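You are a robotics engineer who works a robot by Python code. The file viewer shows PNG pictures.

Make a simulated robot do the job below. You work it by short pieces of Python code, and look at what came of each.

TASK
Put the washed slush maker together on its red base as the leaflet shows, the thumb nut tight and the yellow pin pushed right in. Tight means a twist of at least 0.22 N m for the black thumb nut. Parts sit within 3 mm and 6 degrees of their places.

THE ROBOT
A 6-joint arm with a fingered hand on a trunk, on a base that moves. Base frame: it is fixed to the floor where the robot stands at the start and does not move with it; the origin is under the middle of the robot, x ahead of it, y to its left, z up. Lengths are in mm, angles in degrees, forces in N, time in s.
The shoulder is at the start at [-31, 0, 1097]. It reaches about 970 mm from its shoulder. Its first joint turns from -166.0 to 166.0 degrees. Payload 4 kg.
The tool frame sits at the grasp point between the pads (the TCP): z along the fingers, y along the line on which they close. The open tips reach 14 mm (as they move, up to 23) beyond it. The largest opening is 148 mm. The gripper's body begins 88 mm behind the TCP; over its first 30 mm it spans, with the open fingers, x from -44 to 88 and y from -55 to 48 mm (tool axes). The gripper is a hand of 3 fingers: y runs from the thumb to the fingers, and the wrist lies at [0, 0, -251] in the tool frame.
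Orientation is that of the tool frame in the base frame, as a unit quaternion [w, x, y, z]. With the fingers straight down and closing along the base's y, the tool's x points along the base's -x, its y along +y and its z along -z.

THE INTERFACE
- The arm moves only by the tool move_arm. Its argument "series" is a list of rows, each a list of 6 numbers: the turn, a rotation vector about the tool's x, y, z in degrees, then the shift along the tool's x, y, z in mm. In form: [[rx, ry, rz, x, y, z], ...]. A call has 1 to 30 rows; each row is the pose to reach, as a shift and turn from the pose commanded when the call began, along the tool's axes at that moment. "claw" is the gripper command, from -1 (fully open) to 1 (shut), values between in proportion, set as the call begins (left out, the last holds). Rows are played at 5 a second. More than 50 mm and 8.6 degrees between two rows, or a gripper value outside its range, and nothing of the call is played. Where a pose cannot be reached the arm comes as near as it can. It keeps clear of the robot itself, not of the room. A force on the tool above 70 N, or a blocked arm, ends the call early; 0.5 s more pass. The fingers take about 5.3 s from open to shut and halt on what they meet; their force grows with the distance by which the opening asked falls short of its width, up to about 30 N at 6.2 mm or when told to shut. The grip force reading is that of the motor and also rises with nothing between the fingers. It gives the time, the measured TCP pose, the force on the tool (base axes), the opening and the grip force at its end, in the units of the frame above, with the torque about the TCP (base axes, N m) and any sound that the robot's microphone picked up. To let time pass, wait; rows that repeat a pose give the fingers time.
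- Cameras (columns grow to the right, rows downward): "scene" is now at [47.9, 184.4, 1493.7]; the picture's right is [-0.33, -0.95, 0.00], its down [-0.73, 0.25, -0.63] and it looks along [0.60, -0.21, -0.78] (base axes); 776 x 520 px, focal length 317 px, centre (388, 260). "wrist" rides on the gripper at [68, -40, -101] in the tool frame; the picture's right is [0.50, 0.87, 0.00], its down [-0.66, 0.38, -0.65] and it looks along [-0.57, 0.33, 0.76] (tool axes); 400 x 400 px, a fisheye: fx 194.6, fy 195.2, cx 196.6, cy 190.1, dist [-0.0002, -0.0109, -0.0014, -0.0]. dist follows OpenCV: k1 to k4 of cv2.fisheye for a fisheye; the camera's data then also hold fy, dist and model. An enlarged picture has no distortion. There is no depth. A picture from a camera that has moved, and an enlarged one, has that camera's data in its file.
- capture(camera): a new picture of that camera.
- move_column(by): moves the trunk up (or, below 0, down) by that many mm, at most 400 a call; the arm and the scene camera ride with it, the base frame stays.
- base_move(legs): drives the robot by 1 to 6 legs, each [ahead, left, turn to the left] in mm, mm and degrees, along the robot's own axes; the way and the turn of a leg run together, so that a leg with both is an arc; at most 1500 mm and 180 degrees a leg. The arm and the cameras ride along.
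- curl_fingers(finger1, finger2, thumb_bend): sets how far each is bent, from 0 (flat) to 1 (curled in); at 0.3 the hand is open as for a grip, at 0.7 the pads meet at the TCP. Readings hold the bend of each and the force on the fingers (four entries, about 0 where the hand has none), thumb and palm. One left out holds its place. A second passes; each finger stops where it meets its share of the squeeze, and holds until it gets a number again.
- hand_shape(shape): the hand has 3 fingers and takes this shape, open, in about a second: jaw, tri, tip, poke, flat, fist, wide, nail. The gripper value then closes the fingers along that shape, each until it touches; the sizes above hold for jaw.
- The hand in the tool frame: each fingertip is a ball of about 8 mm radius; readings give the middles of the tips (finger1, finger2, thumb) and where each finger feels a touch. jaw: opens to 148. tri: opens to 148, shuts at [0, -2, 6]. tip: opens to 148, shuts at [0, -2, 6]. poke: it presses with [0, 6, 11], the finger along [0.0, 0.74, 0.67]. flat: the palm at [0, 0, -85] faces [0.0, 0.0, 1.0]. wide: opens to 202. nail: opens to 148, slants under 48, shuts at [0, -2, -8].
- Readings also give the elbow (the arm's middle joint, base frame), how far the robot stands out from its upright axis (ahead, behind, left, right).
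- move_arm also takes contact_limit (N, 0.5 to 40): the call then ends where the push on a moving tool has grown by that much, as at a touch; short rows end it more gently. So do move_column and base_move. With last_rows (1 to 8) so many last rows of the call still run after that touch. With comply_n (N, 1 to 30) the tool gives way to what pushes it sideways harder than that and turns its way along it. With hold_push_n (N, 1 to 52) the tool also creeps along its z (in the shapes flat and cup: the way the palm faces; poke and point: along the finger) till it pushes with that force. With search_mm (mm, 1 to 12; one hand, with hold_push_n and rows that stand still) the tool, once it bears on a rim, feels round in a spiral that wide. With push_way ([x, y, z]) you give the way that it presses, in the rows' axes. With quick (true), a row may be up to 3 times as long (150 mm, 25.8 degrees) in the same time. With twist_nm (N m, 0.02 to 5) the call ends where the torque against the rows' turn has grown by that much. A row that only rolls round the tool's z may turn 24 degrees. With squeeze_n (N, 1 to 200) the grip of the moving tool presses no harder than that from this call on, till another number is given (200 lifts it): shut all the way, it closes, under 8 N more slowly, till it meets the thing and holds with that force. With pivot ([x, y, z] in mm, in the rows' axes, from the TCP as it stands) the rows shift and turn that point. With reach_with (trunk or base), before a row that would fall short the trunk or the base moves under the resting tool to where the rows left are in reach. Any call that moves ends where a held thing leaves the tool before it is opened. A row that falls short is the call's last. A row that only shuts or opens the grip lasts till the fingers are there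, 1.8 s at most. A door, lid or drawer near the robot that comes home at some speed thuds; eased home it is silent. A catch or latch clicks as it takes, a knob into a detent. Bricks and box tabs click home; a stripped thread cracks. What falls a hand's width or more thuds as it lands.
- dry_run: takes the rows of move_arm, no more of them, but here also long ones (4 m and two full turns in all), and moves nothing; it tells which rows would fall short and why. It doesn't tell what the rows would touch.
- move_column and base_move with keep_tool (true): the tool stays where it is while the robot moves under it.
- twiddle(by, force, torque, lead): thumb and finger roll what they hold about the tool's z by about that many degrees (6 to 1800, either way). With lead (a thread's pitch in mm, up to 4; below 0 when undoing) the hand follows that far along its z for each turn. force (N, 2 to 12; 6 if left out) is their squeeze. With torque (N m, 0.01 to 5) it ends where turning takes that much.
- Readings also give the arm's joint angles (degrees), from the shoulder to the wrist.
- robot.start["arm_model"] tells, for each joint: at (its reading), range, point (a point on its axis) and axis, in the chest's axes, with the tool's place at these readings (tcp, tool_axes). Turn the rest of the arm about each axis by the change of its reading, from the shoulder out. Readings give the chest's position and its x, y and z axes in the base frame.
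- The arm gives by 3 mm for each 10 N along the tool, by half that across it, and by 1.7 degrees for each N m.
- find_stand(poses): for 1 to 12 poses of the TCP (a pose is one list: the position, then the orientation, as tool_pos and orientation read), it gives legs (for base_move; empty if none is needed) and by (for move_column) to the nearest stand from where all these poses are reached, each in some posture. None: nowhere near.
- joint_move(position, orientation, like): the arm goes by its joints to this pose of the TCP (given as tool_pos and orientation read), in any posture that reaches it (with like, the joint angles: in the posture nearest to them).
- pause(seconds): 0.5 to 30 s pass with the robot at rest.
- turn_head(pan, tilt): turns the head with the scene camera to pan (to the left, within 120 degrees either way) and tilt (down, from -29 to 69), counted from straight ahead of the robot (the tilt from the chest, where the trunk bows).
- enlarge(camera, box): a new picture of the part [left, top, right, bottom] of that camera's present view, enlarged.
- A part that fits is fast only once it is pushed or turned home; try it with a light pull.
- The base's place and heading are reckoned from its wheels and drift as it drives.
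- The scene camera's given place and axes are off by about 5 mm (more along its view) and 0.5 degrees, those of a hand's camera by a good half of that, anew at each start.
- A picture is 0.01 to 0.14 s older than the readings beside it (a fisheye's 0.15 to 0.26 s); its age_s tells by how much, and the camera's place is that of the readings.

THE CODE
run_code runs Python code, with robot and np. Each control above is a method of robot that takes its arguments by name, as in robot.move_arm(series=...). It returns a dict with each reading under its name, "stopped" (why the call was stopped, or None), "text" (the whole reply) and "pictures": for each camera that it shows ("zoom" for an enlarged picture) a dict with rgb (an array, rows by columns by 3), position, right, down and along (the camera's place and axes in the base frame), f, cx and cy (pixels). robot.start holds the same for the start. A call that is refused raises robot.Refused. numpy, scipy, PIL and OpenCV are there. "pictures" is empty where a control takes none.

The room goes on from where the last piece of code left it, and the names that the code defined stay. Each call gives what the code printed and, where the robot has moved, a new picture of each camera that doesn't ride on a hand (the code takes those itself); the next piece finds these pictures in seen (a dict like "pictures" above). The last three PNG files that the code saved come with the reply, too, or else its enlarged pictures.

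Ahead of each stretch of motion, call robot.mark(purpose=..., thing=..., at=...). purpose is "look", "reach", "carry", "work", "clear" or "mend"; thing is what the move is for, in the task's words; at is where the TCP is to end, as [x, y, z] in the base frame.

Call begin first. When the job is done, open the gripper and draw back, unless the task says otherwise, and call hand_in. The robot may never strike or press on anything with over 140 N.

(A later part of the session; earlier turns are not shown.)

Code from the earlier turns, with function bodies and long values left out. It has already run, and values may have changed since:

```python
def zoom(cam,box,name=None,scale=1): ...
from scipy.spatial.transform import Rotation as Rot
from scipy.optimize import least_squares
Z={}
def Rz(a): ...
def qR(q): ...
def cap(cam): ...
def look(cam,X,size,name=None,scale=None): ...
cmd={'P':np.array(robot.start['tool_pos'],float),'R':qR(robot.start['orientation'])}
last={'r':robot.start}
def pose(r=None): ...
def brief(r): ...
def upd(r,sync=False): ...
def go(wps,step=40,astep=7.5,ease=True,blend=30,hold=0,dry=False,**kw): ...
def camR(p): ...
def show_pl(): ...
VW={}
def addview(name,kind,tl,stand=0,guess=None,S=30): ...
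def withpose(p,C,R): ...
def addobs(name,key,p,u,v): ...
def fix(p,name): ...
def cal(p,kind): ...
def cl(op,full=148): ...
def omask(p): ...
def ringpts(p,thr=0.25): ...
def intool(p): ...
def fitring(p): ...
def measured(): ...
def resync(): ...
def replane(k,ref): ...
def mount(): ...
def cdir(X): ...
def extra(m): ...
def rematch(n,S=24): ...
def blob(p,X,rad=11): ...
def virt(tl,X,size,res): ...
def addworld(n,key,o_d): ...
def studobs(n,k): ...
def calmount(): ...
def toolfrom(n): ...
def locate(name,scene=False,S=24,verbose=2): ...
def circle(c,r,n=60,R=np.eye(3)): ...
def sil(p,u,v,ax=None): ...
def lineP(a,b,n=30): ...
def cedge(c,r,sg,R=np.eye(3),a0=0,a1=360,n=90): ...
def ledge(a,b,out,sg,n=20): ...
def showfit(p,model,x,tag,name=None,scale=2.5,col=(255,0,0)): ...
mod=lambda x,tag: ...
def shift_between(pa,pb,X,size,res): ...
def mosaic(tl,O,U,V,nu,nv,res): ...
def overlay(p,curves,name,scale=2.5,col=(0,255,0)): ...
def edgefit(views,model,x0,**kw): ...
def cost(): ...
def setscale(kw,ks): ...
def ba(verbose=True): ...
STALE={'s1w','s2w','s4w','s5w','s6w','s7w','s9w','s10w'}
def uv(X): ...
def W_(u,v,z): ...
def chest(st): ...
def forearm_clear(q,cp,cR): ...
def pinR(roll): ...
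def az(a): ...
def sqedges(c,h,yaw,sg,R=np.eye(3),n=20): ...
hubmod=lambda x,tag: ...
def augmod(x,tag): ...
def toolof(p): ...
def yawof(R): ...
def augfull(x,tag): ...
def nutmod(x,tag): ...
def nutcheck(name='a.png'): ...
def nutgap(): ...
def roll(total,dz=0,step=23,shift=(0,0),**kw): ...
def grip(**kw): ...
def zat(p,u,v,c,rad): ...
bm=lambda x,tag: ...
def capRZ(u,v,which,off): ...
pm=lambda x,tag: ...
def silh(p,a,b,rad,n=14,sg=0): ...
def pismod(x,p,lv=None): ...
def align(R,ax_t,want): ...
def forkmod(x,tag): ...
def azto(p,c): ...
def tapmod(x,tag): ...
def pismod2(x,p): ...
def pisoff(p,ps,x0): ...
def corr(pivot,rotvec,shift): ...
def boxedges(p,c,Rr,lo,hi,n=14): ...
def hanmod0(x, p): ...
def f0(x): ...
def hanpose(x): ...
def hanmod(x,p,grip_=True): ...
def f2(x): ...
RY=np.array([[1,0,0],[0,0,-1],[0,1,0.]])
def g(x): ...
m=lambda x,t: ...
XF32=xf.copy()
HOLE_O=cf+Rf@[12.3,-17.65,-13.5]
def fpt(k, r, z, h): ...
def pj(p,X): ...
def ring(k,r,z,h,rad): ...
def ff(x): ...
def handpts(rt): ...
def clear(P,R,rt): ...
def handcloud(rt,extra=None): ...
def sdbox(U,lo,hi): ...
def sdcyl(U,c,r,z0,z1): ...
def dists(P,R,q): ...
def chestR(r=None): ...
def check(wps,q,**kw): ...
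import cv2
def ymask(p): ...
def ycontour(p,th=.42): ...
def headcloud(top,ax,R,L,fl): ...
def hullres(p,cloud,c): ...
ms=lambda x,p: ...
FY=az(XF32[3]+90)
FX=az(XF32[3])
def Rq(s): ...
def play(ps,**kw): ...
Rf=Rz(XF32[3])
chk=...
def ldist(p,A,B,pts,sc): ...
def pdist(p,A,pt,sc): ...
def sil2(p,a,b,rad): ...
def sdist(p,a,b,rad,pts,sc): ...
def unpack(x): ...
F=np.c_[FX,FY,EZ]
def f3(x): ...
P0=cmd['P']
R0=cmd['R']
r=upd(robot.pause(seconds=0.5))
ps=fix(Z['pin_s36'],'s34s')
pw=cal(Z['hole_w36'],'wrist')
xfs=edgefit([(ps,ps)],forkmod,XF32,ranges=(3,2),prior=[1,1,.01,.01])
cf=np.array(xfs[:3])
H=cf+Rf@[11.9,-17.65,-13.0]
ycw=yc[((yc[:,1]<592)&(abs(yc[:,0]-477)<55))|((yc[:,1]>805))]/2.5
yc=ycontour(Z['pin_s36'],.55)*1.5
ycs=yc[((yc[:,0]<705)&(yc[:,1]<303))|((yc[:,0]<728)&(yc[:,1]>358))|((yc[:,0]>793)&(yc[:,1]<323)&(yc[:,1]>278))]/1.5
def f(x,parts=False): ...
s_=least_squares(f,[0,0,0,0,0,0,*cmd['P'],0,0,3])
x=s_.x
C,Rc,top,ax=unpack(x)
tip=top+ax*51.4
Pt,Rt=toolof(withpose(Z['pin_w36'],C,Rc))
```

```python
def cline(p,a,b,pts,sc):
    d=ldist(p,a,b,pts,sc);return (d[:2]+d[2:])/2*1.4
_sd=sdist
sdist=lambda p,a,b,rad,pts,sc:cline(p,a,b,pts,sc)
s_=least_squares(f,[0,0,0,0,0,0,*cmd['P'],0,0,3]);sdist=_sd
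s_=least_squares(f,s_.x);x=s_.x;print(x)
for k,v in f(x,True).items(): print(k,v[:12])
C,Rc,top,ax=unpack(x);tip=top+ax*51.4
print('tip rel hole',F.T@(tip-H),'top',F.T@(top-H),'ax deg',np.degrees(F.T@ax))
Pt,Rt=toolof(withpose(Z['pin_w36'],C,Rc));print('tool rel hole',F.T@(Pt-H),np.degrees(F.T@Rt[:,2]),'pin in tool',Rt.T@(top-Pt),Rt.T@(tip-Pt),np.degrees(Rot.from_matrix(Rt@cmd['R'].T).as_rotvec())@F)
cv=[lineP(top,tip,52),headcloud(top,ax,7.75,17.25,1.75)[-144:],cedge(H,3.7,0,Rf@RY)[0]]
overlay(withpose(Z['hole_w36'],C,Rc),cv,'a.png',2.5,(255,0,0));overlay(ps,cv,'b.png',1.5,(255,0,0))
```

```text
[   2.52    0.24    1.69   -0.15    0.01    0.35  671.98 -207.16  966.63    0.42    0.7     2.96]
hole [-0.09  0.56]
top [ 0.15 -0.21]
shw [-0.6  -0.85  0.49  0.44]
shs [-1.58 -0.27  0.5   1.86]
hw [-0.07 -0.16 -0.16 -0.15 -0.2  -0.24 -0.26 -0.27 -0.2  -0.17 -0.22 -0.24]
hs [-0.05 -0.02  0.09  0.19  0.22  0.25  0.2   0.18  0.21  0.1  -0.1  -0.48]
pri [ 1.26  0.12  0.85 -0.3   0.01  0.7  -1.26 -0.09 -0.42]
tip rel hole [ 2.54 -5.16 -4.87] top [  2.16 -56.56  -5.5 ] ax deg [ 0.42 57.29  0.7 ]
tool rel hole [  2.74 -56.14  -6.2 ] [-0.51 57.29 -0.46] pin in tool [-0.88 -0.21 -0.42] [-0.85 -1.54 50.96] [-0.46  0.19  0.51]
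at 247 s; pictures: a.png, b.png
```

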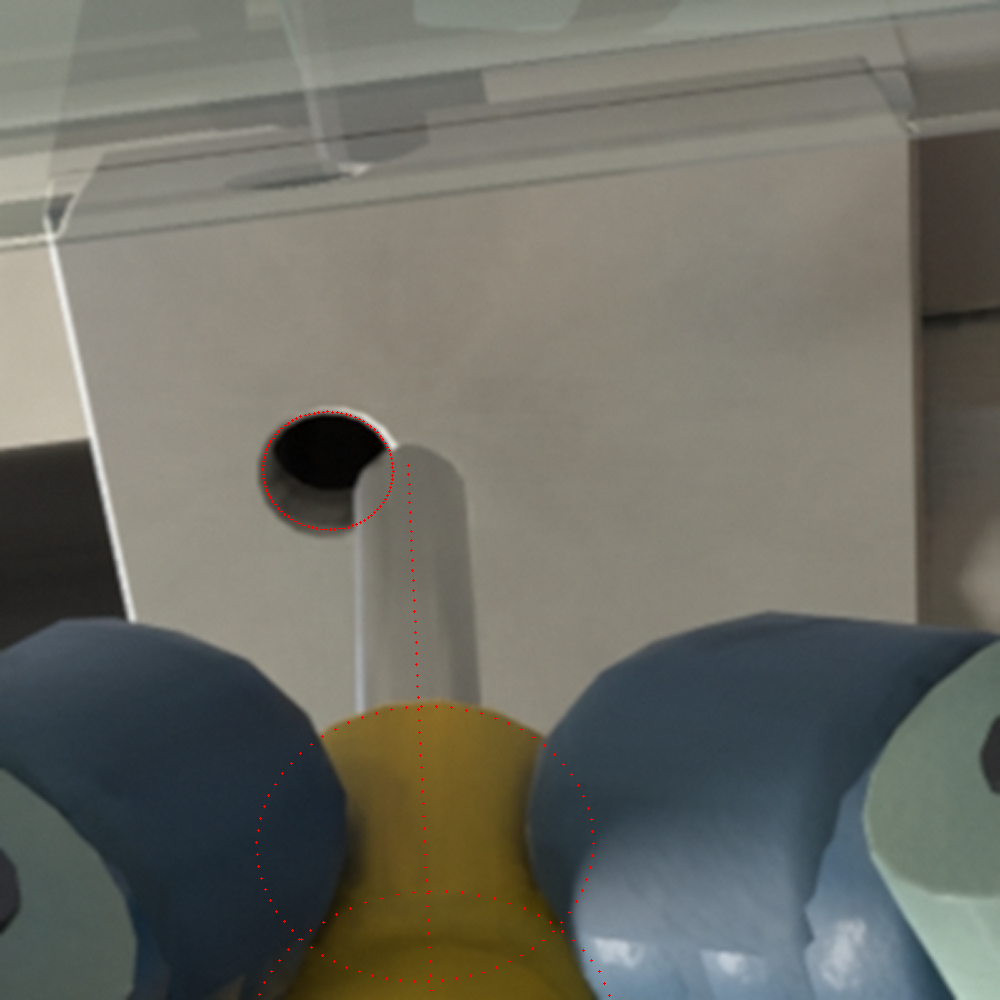

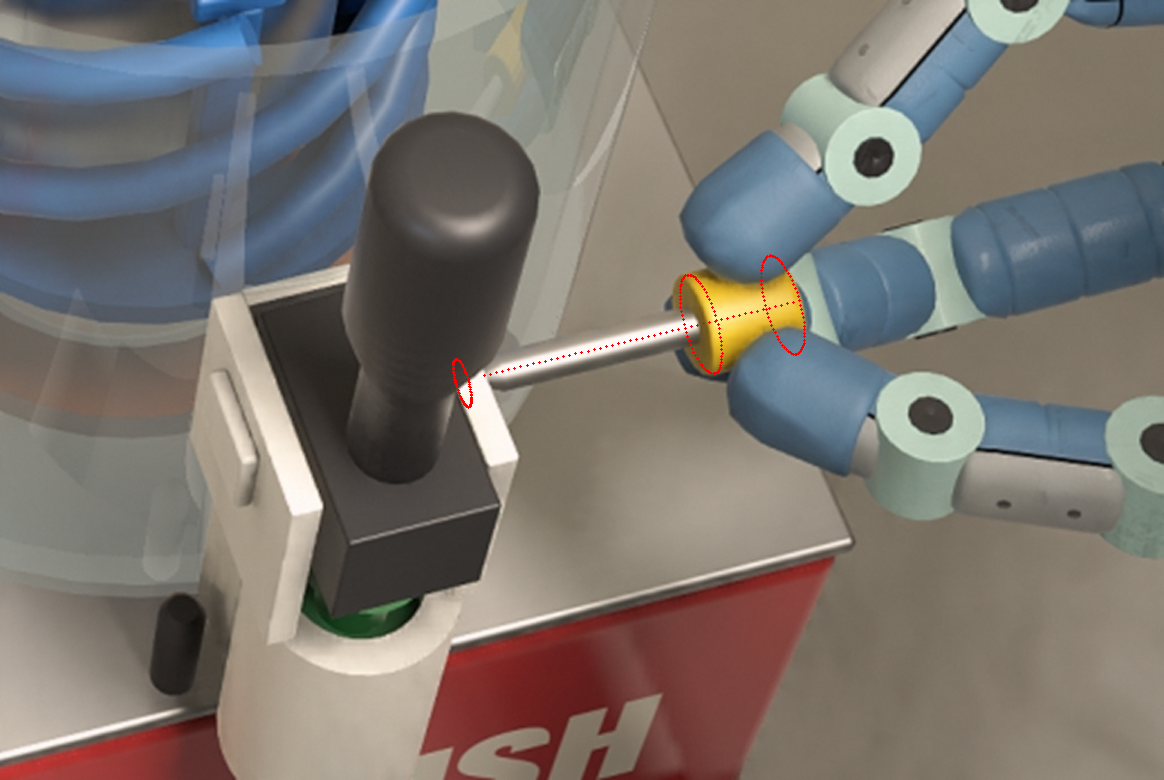

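```python
robot.mark(purpose='work',thing='yellow pin',at=[round(v) for v in H-FY*17.5])
P1,R1=corr(tip,FX*-0.6,F@[-2.5,2,4.9]);P2=P1+FY*4
r=go([(P1,R1),(P2,R1)],step=2.5,blend=1.5,ease=False,contact_limit=2.5,hold=3)
def pinpics(n):
    s=cap('scene');w=cap('wrist')
    Z['hole_w'+n]=zoom('wrist',[172,118,232,178],'a.png',2.5);Z['pin_w'+n]=zoom('wrist',[155,110,245,200])
    Z['pin_s'+n]=look('scene',HOLE_O-FY*25,130,'b.png',1.5)
pinpics('37')
```

```text
stopped: None | time: 248.3 | tool_pos: [665.1, -200.1, 971.2] | force: [-0.3, -0.7, -0.2] | torque: [0.04, -0.02, -0.03] | opening: 12.0 | grip_force: 8.2 | finger forces: [6.8, 7.2, 0.0, 0.0, 8.1, 0.1] | fingertips: [[10.5, 6.0, 5.8], [-10.8, 6.7, 5.8], [-0.7, -14.6, 6.8]] | joint angles: [46.8, 58.9, 0.0, 112.5, 47.5, 95.8, 39.5] | chest position: [332.1, -227.1, 1169.9]
   > mean force: [-0.09, -0.24, -0.11]
   > touch: [[6.7, 2.8, 5.9], [-6.9, 2.8, 6.5], [0.2, -9.1, 6.7]]
   > joints allow a turn about the tool's z of: [130.0, -210.0]
   err [-1.37  1.51  1.14] [0.15 0.28 0.41]
at 248 s; pictures: scene, a.png, b.png
```

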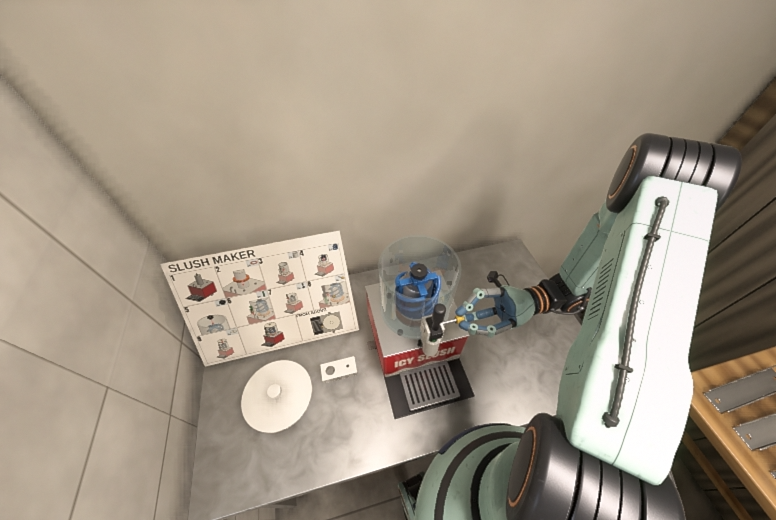

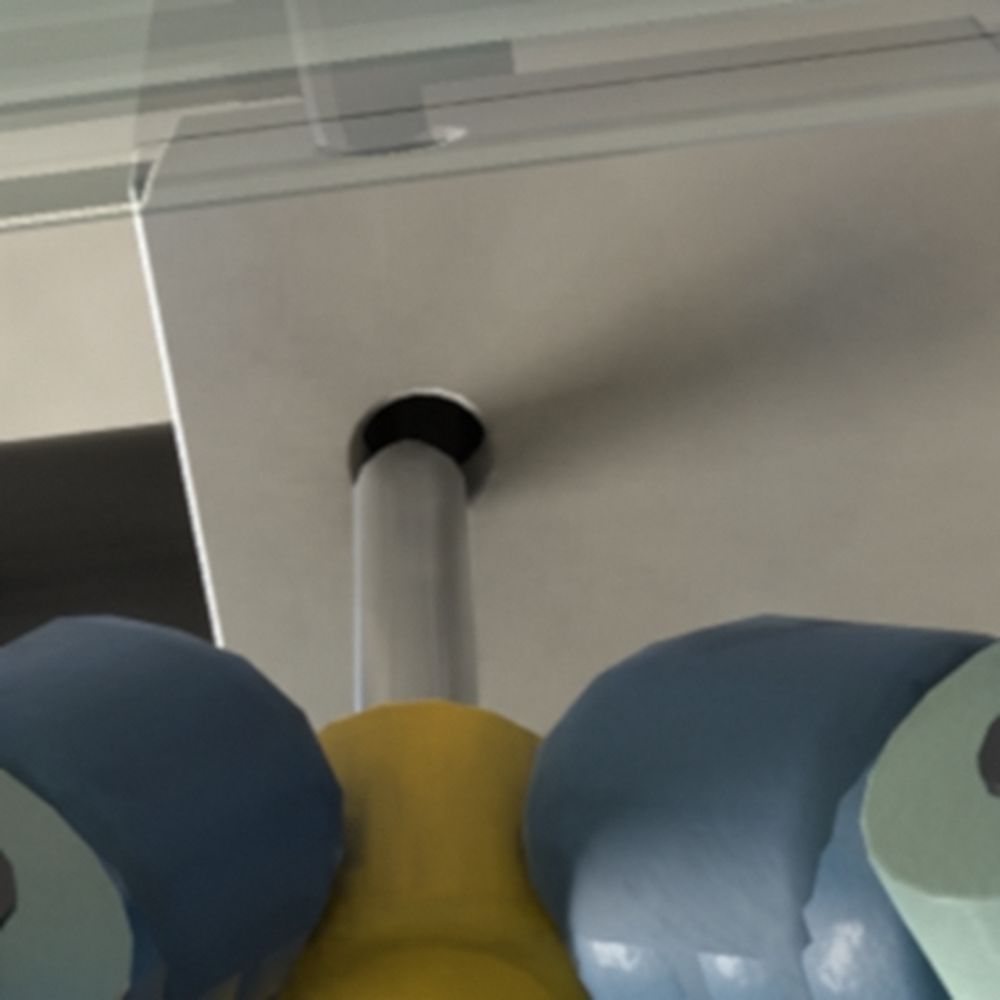

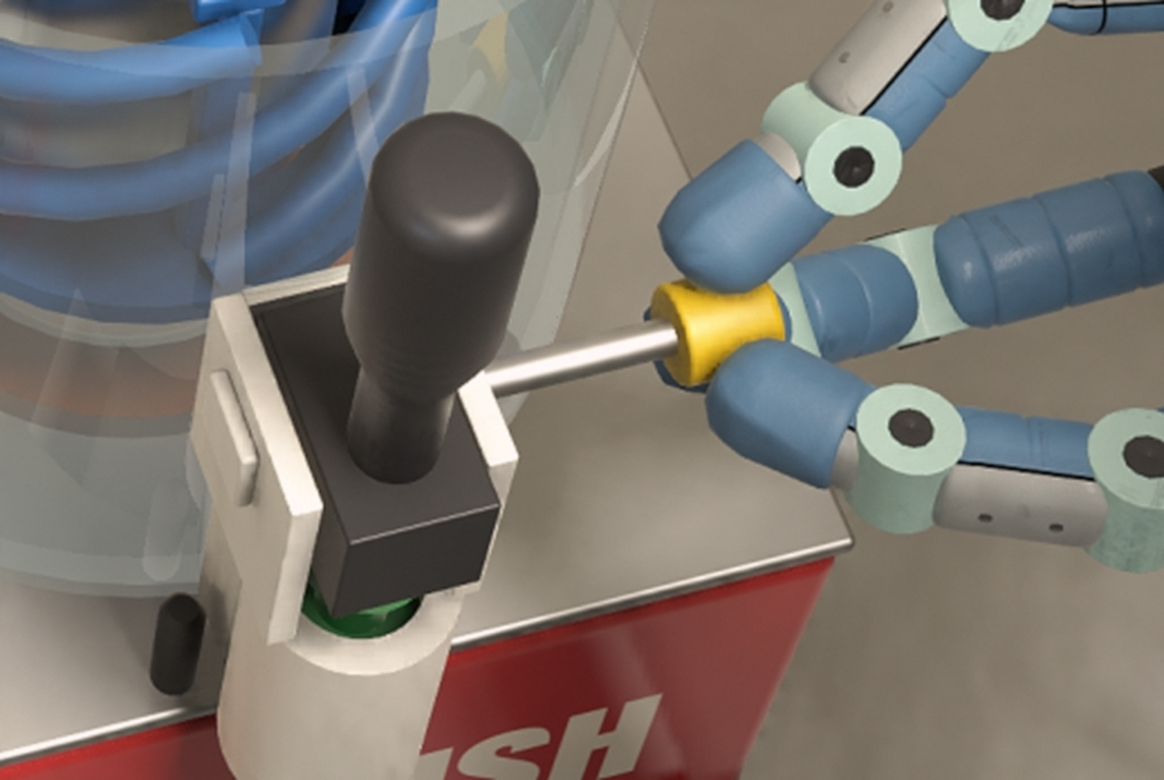

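```python
PM=cmd['P'].copy();RM=cmd['R'].copy()
r=go([(PM+F@[.2,3,-.7],RM),(PM+F@[.2,26,-.7],RM)],step=2.5,blend=1.5,ease=False,contact_limit=3,hold=3)
pinpics('38')
```

```text
stopped: None | time: 251.5 | tool_pos: [661.9, -174.4, 969.7] | force: [1.7, 0.8, -0.3] | torque: [-0.04, -0.02, 0.0] | opening: 12.5 | grip_force: 7.8 | finger forces: [7.0, 7.0, 0.1, 0.0, 8.0, 0.0] | fingertips: [[10.5, 6.0, 5.8], [-10.8, 6.7, 5.8], [0.8, -13.0, 5.2]] | joint angles: [44.1, 58.4, 0.0, 115.6, 50.1, 93.8, 37.8] | chest position: [332.1, -227.1, 1169.9]
   > mean force: [0.35, -0.2, 0.04]
   > touch: [[7.2, 3.1, 6.4], [-6.7, 3.2, 5.3], [0.0, -9.4, 6.0]]
   > joints allow a turn about the tool's z of: [130.0, -210.0]
   err [0.25 1.66 0.34] [0.15 0.28 0.41]
at 252 s; pictures: scene, a.png, b.png
```

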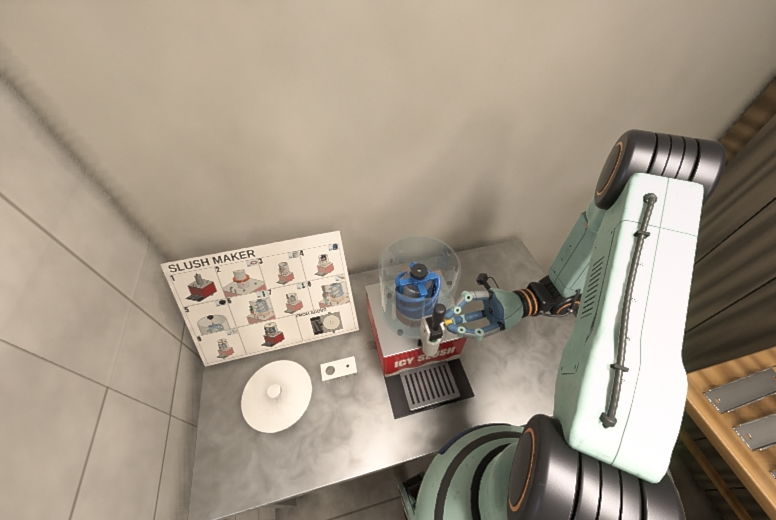

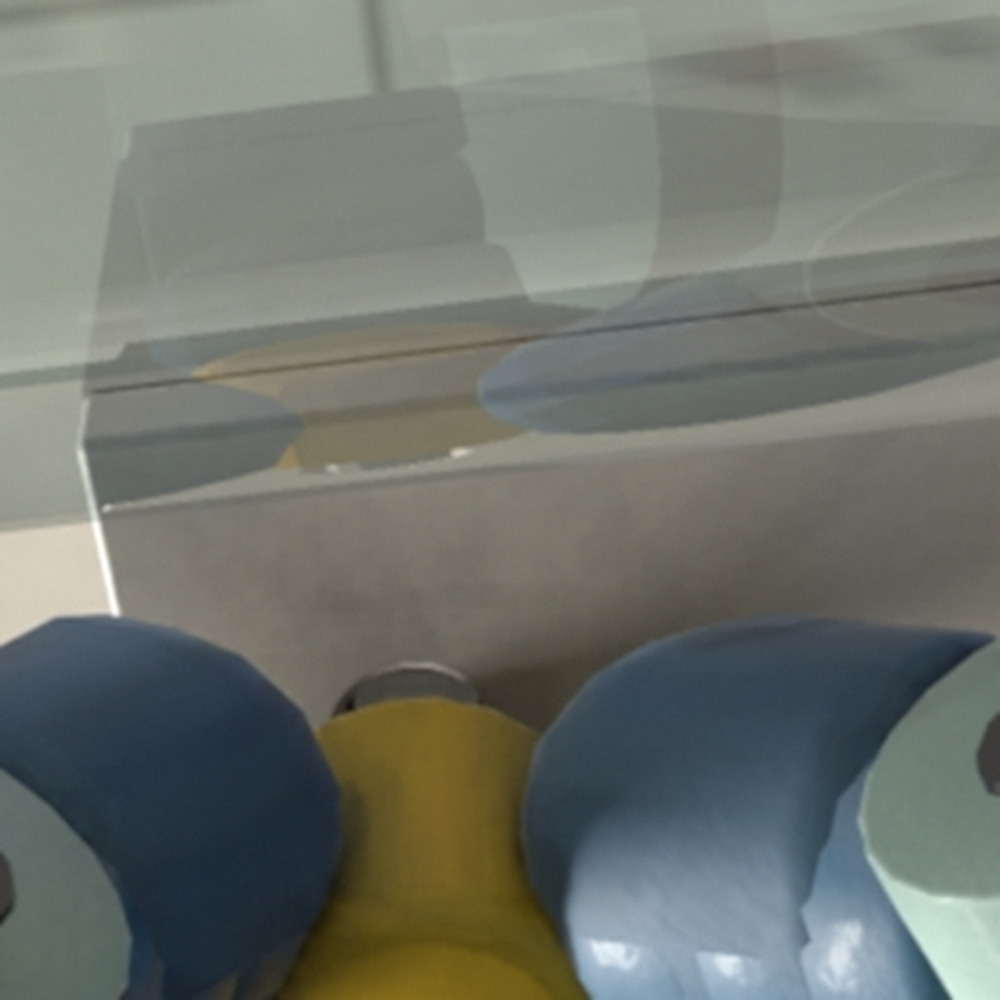

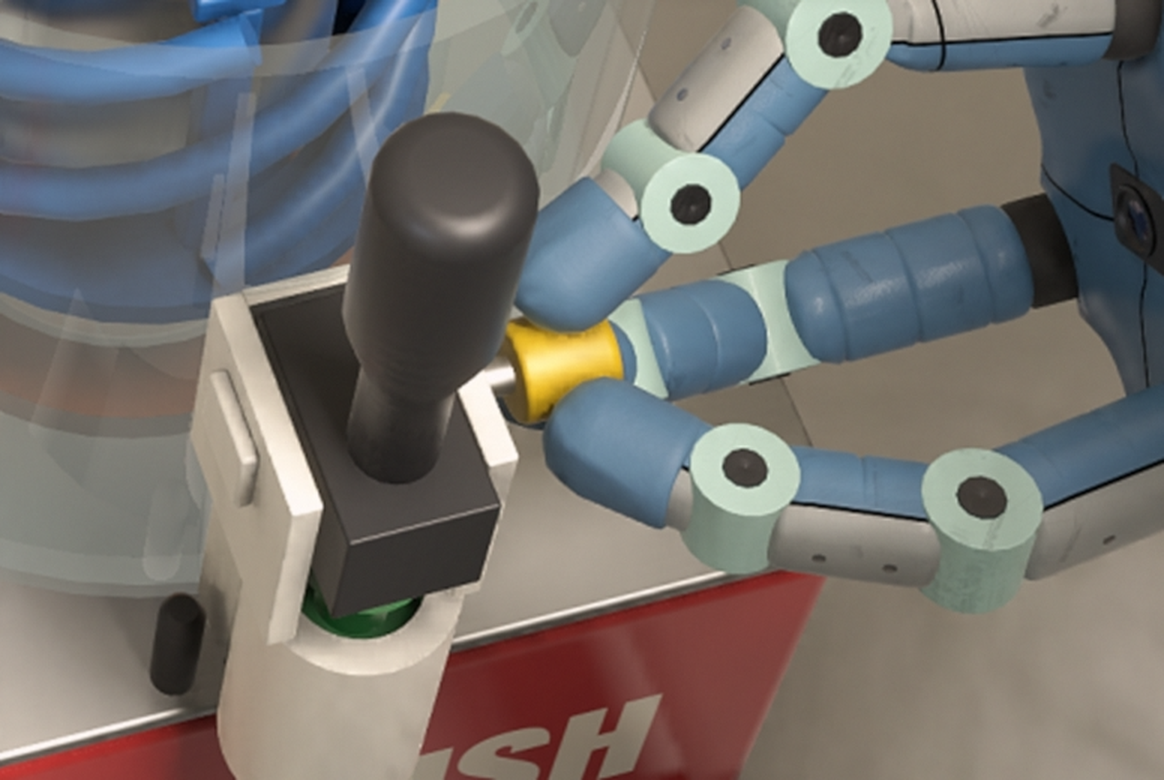

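```python
r=go([(PM+F@[.2,36,-.6],RM)],step=1.0,blend=.5,ease=False,contact_limit=4,hold=3)
print('travel',F.T@(pose(r)[0]-PM),'force',F.T@np.array(r.get('mean force',r['force'])))
pinpics('39')
```

```text
stopped: None | time: 254.5 | tool_pos: [658.9, -165.8, 969.3] | force: [-0.7, -0.6, -0.1] | torque: [0.0, 0.01, 0.0] | opening: 12.5 | grip_force: 7.8 | finger forces: [6.6, 7.7, 0.0, 0.1, 7.8, 0.0] | fingertips: [[10.5, 6.0, 5.8], [-10.8, 6.7, 5.8], [0.8, -13.0, 5.2]] | joint angles: [43.1, 58.2, 0.0, 116.7, 51.0, 93.1, 37.2] | chest position: [332.1, -227.2, 1169.9]
   > mean force: [-0.03, -0.96, -0.08]
   > touch: [[7.3, 3.3, 6.0], [-6.6, 3.6, 6.0], [-0.4, -8.6, 5.3]]
   > joints allow a turn about the tool's z of: [130.0, -210.0]
   err [-0.82  0.44 -0.16] [0.15 0.28 0.41]
travel [-0.52 36.59 -0.76] force [-0.21 -0.94 -0.08]
at 255 s; pictures: scene, a.png, b.png
```

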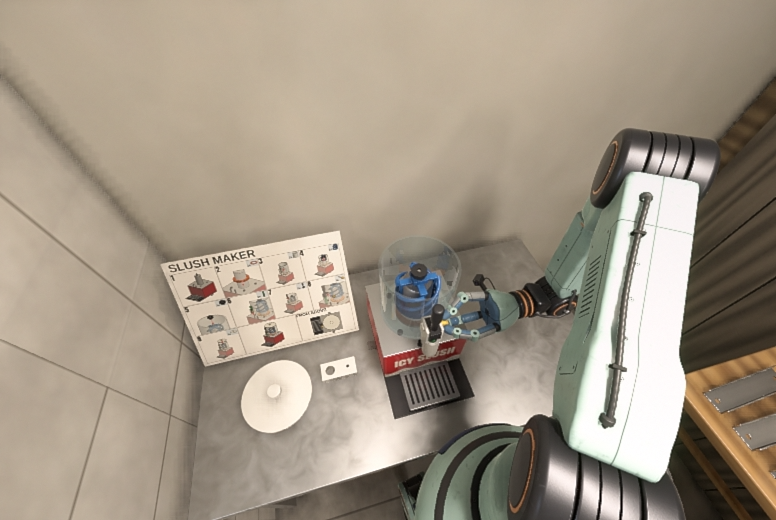

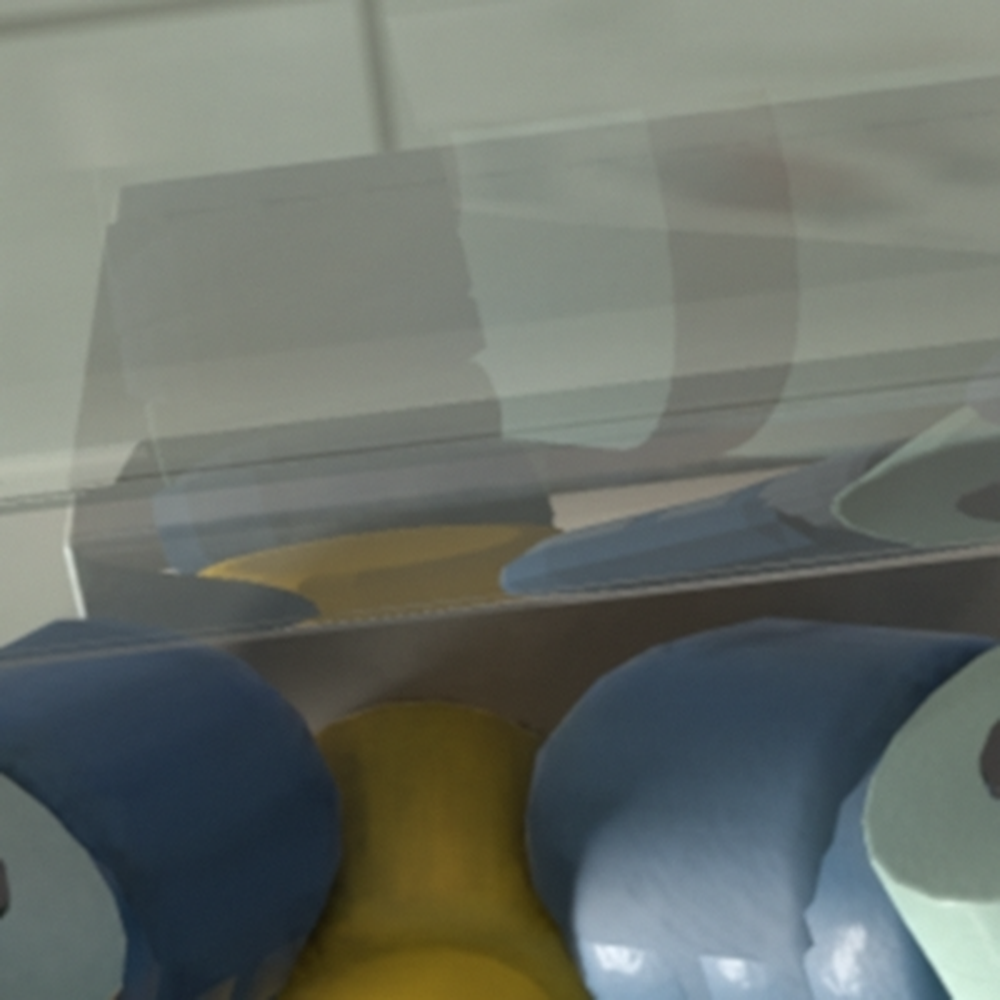

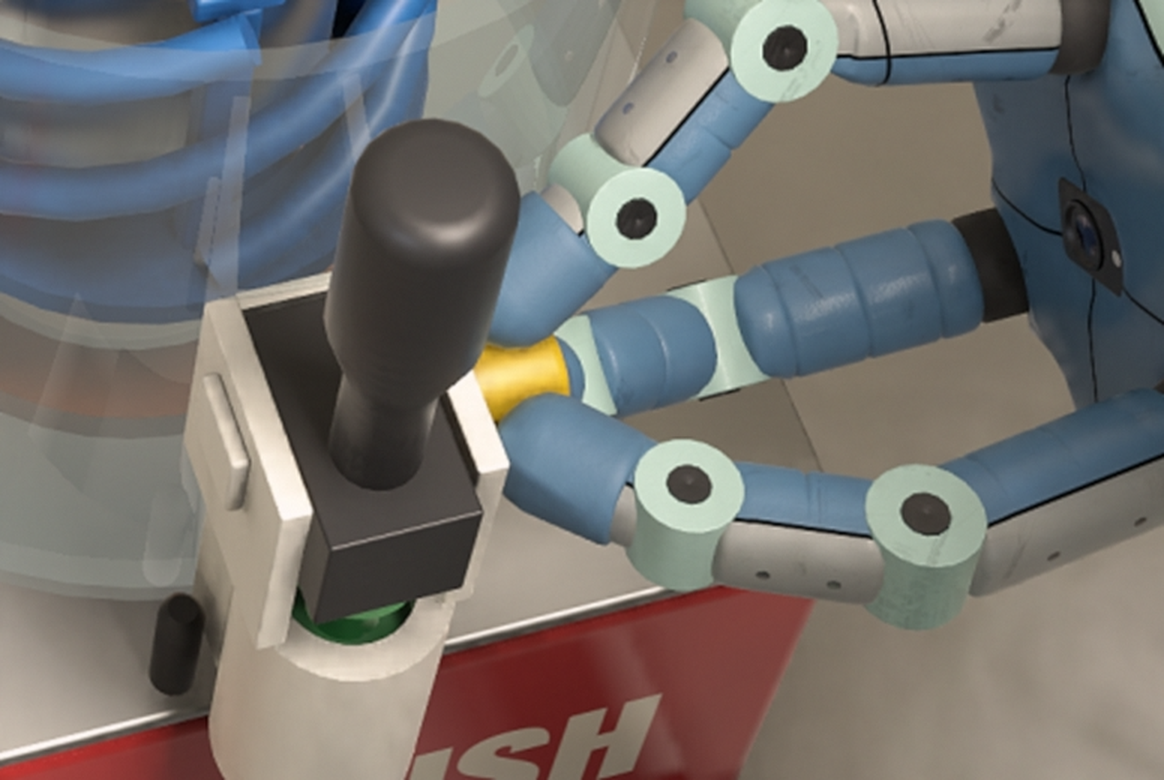

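```python
def pinstate(n,guess,fguess,show=True):
    ps=fix(Z['pin_s'+n],'s34s')
    xf_=edgefit([(ps,ps)],forkmod,fguess,ranges=(6,3,2),prior=[3,3,.01,1.5]);cf_=np.array(xf_[:3]);Rf_=Rz(xf_[3]);H_=cf_+Rf_@[11.9,-17.65,-13.0]
    yc=ycontour(Z['pin_s'+n],.55);t0=pj(ps,H_-Rf_[:,1]*guess);ycs=yc[(yc[:,0]>t0[0]-6)&(yc[:,1]<t0[1]+14)&(yc[:,1]>t0[1]-20)]
    s_=least_squares(lambda x:hullres(ps,headcloud(H_-Rf_[:,1]*x[0],Rf_[:,1],7.75,17.25,1.75),ycs),[guess],loss='cauchy',f_scale=.7)
    print('fork',uv(cf_),xf_[3],'head top from cheek',s_.x,'gap',s_.x[0]-17.25,np.median(abs(s_.fun)),len(ycs))
    if show: overlay(ps,[e[0] for e in forkmod(xf_,0)]+[headcloud(H_-Rf_[:,1]*s_.x[0],Rf_[:,1],7.75,17.25,1.75)[-144:]],'b.png',1.5,(255,0,0))
    return xf_
xf38=pinstate('38',24.5,xfs);xf39=pinstate('39',17.5,xfs+[-.9,1.6,0,-.5])
```

```text
fit [ 644.53 -136.57  985.13   10.95] n 78 med px 0.41
fork [-110.58   -0.59  985.13] 10.953900526135401 head top from cheek [23.52] gap 6.267043544819028 0.44777438042808626 22
fit [ 643.47 -135.11  985.13    8.44] n 87 med px 0.71
fork [-111.36    1.04  985.13] 8.43722291550945 head top from cheek [15.68] gap -1.5739812294329365 0.0776794553891591 23
at 255 s; pictures: b.png
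```

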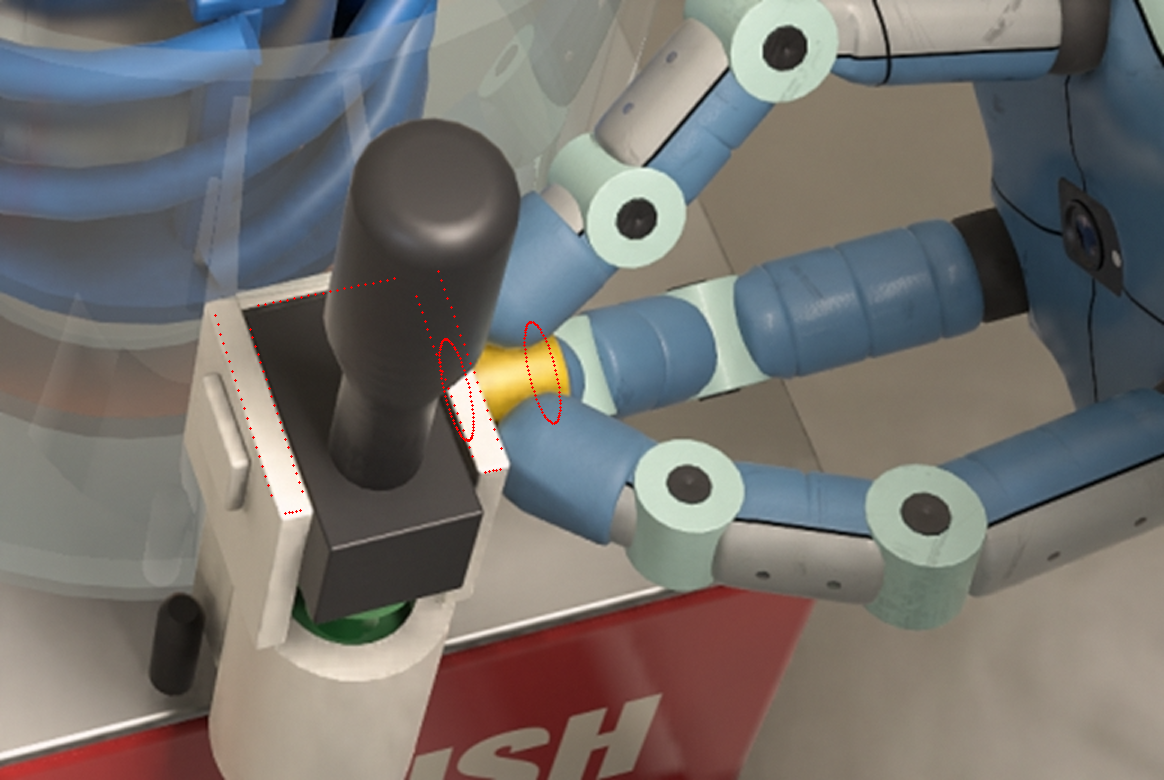

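```python
def track(pa,pb,box,sc=1.5,rng=80):
    x0_,y0_,x1_,y1_=[int(v/sc) for v in box];A=pa['rgb'][y0_:y1_,x0_:x1_].astype(np.float32);X0,Y0=max(0,x0_-rng),max(0,y0_-rng);B=pb['rgb'][Y0:y1_+rng,X0:x1_+rng].astype(np.float32)
    m=cv2.matchTemplate(B,A,cv2.TM_CCOEFF_NORMED);j,i=np.unravel_index(m.argmax(),m.shape)
    di=(m[j,i-1]-m[j,i+1])/2/(m[j,i-1]-2*m[j,i]+m[j,i+1]);dj=(m[j-1,i]-m[j+1,i])/2/(m[j-1,i]-2*m[j,i]+m[j+1,i])
    return np.array([i+di+X0-x0_,j+dj+Y0-y0_]),m.max()
ps=fix(Z['pin_s39'],'s34s')
def tomm(d,X):
    J=np.c_[pj(ps,X+FX)-pj(ps,X),pj(ps,X+FY)-pj(ps,X)];return np.linalg.solve(J,d)
for a,b,box,X,nm in [('38','39',(140,580,205,700),H,'peg'),('38','39',(270,480,322,560),cf,'left cheek'),('38','39',(205,360,262,510),cf,'cap'),('38','39',(590,312,640,385),H-FY*20,'head end'),('38','39',(700,430,790,510),H-FY*30,'knuckle'),('37','38',(750,273,800,346),H-FY*37,'head end'),('36','38',(270,480,322,560),cf,'left cheek')]:
    d,q=track(Z['pin_s'+a],Z['pin_s'+b],box,rng=130);print(a,b,nm,d,q,tomm(d,X))
for n,cfx,pts in [('37',cf,[(771,288),(780,310),(785,332)]),('38',cf,[(610,326),(619,348),(623,370)]),('39',cf+F@[-.35,1.9,0],[(557,340),(566,362),(570,385)])]:
    yc=ycontour(Z['pin_s'+n],.5);k=np.array([yc[np.linalg.norm(yc-np.array(q)/1.5,axis=1).argmin()] for q in pts]);H_=cfx+Rf@[11.9,-17.65,-13.0]
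    s_=least_squares(lambda x:hullres(ps,headcloud(H_-FY*x[0],FY,7.75,17.25,1.75),k),[{'37':50,'38':24,'39':17}[n]]);print(n,s_.x-17.25,s_.fun)
look('scene',H-FY*3,55,'a.png',1.5);zoom('wrist',[165,135,255,215],'b.png',2.5)
```

```text
38 39 peg [-0.31  0.51] 0.98658925 [-0.1   0.11]
38 39 left cheek [-7.12  2.3 ] 0.9808555 [-0.12  1.72]
38 39 cap [-5.99  2.47] 0.9637967 [-0.22  1.5 ]
38 39 head end [-35.18  10.59] 0.9801609 [-0.44  8.84]
38 39 knuckle [-37.32  10.95] 0.99465734 [-0.39  9.4 ]
37 38 head end [-106.72   24.91] 0.85717314 [ 0.41 26.34]
36 38 left cheek [0.06 0.1 ] 0.99891204 [-0.03 -0.  ]
37 [32.4] [-0.53  0.01  0.52]
38 [5.94] [-0.23 -0.    0.24]
39 [-1.05] [-0.34  0.18  0.16]
at 255 s; pictures: a.png, b.png
```

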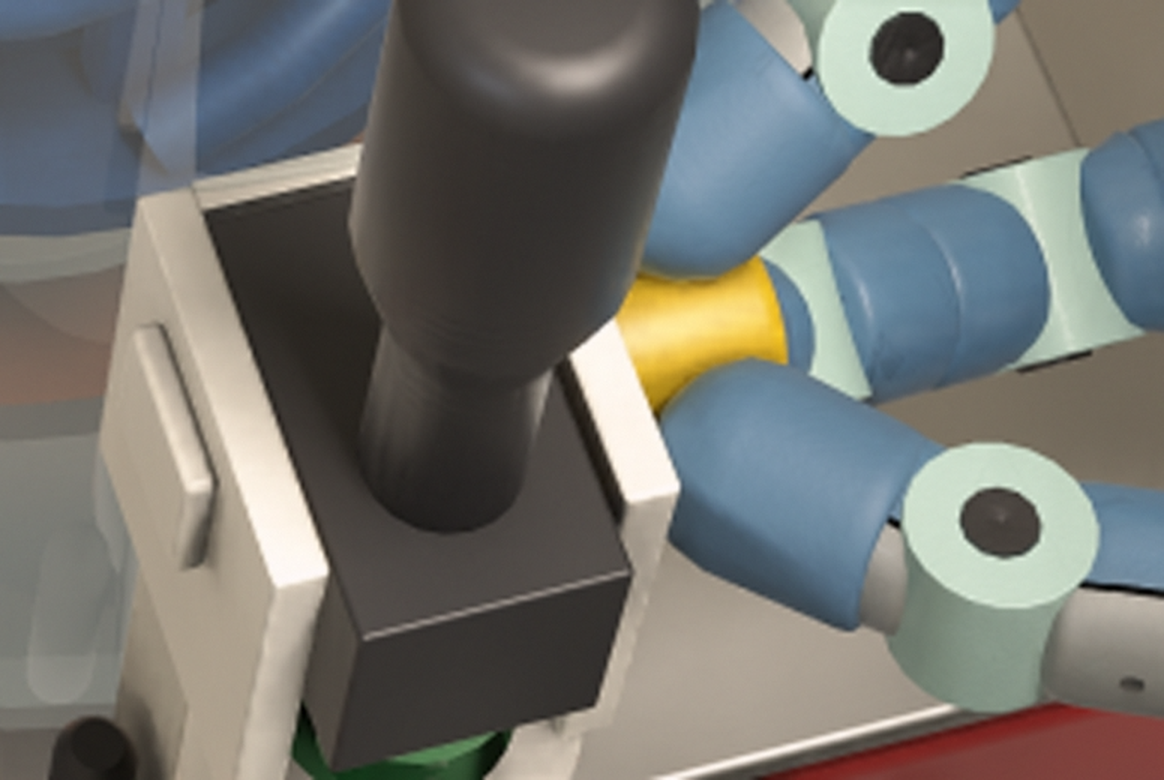

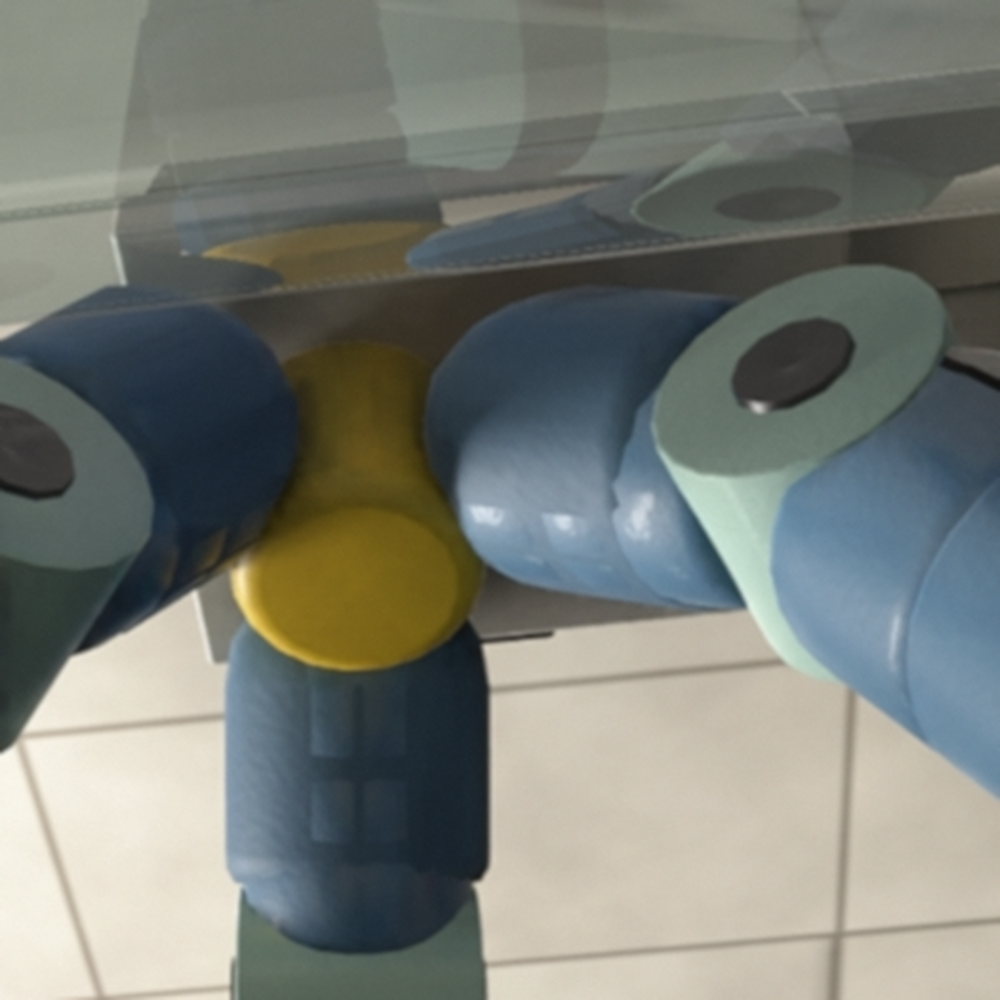

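```python
cf39=cf+F@[-.15,1.6,0];Rf39=Rz(XF32[3]-.8)
os_={(25.6,11.65,25.6):(249,314),(-13.9,11.65,25.6):(331,549),(-13.9,-11.65,25.6):(482,510),(-13.9,-11.65,0):(463,587),(-13.9,11.65,0):(317,624)}
def f(x):
    c,Rr=hanpose(x);return np.r_[np.concatenate([pdist(ps,c+Rr@np.array(k),v,1.5) for k,v in os_.items()]),sdist(ps,c,c+Rr[:,2]*100,11.1,[(352,180),(326,315),(520,205),(487,340)],1.5),(x[2]-959)/.2]
s_=least_squares(f,[*cf39[:2],959,10,0,0]);print(s_.x,Rf39.T@(s_.x[:3]-cf39),s_.fun)
os_={(25.6,11.65,25.6):(259,310),(-13.9,11.65,25.6):(352,544),(-13.9,-11.65,25.6):(501,503),(-13.9,-11.65,0):(480,581),(-13.9,11.65,0):(334,618)}
def f(x):
    c,Rr=hanpose(x);return np.r_[np.concatenate([pdist(ps,c+Rr@np.array(k),v,1.5) for k,v in os_.items()]),sdist(ps,c,c+Rr[:,2]*100,11.1,[(371,175),(344,305),(540,195),(504,335)],1.5),(x[2]-959)/.2]
s_=least_squares(f,[*cf[:2],959,10,0,0]);print(s_.x,Rf.T@(s_.x[:3]-cf),s_.fun)
print(last['r']['text'])
```

```text
[ 643.34 -135.12  959.01   10.35   -0.09   -0.02] [ -0.01   0.4  -26.12] [-0.47 -0.17  1.28 -0.27  1.14  1.47 -0.3   0.12 -0.43 -0.77 -0.74 -0.03  0.19  1.85  0.03]
[ 644.01 -137.49  959.02   11.87    0.18    0.21] [  0.05  -0.46 -26.1 ] [ 0.91  0.64  0.18 -0.31  0.16  0.55 -0.74 -0.9   0.27  0.38 -0.72 -0.21  0.02  1.71  0.12]
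time: 254.5
tool_pos: [658.9, -165.8, 969.3]
orientation: [-0.642, 0.692, -0.158, -0.291]
force: [-0.7, -0.6, -0.1]
mean force: [-0.03, -0.96, -0.08]
torque: [0.0, 0.01, 0.0]
opening: 12.5
grip_force: 7.8
shape: tip
bend: [0.67, 0.68, 0.66]
finger forces: [6.6, 7.7, 0.0, 0.1, 7.8, 0.0]
fingertips: [[10.5, 6.0, 5.8], [-10.8, 6.7, 5.8], [0.8, -13.0, 5.2]]
touch: [[7.3, 3.3, 6.0], [-6.6, 3.6, 6.0], [-0.4, -8.6, 5.3]]
joint angles: [43.1, 58.2, 0.0, 116.7, 51.0, 93.1, 37.2]
elbow: [672.6, -371.6, 1314.5]
joints allow a turn about the tool's z of: [130.0, -210.0]
trunk travel left (down, up): [-315.0, 2.0]
robot x, y, heading: [364.7, -216.2, 15.1]
stands out: [395.0, 260.0, 353.0, 333.0]
chest position: [332.1, -227.2, 1169.9]
chest axes: [[0.9617, 0.2648, -0.0703], [-0.2654, 0.9641, 0.0001], [0.0678, 0.0186, 0.9975]]
head pan, tilt: [-19.0, 51.0]
at 255 s; pictures: none, as the robot has not moved
```

```python
robot.mark(purpose='work',thing='yellow pin',at=[round(v) for v in PM+F@[.2,32.8,-.6]])
r=go([(PM+F@[.2,32.8,-.6],RM)],step=1.1,blend=.5,ease=False,contact_limit=4,hold=3)
pinpics('40')
for a,b,box,X,nm in [('39','40',(140,580,205,700),H,'peg'),('39','40',(258,484,310,564),cf,'left cheek'),('39','40',(195,364,250,514),cf,'cap'),('39','40',(537,328,587,400),H-FY*20,'head end'),('39','40',(645,446,735,526),H-FY*30,'knuckle')]:
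    d,q=track(Z['pin_s'+a],Z['pin_s'+b],box,rng=40);print(a,b,nm,d,q,tomm(d,X))
```

```text
stopped: None | time: 255.9 | tool_pos: [659.6, -169.2, 970.4] | force: [0.1, -0.6, -0.4] | torque: [-0.02, -0.02, 0.0] | opening: 12.4 | grip_force: 8.4 | finger forces: [7.0, 6.6, 0.0, 0.0, 7.5, 0.1] | fingertips: [[12.8, 6.1, 5.3], [-10.8, 6.7, 5.8], [0.8, -13.0, 5.2]] | joint angles: [43.4, 58.3, 0.0, 116.3, 50.7, 93.3, 37.4] | chest position: [332.1, -227.1, 1169.9]
   > mean force: [0.12, 0.03, -0.19]
   > touch: [[6.8, 2.6, 6.0], [-6.4, 3.2, 6.3], [-0.4, -8.6, 6.1]]
   > joints allow a turn about the tool's z of: [130.0, -210.0]
   err [-0.74  0.18  0.94] [0.15 0.28 0.41]
39 40 peg [ 0.17 -0.1 ] 0.99842715 [ 0.01 -0.05]
39 40 left cheek [ 0.22 -0.26] 0.9964639 [ 0.05 -0.07]
39 40 cap [ 0.25 -0.38] 0.98864055 [ 0.07 -0.09]
39 40 head end [10.77 -2.18] 0.96537566 [-0.12 -2.6 ]
39 40 knuckle [11.38 -1.49] 0.98928434 [-0.32 -2.69]
at 256 s; pictures: scene, a.png, b.png
```

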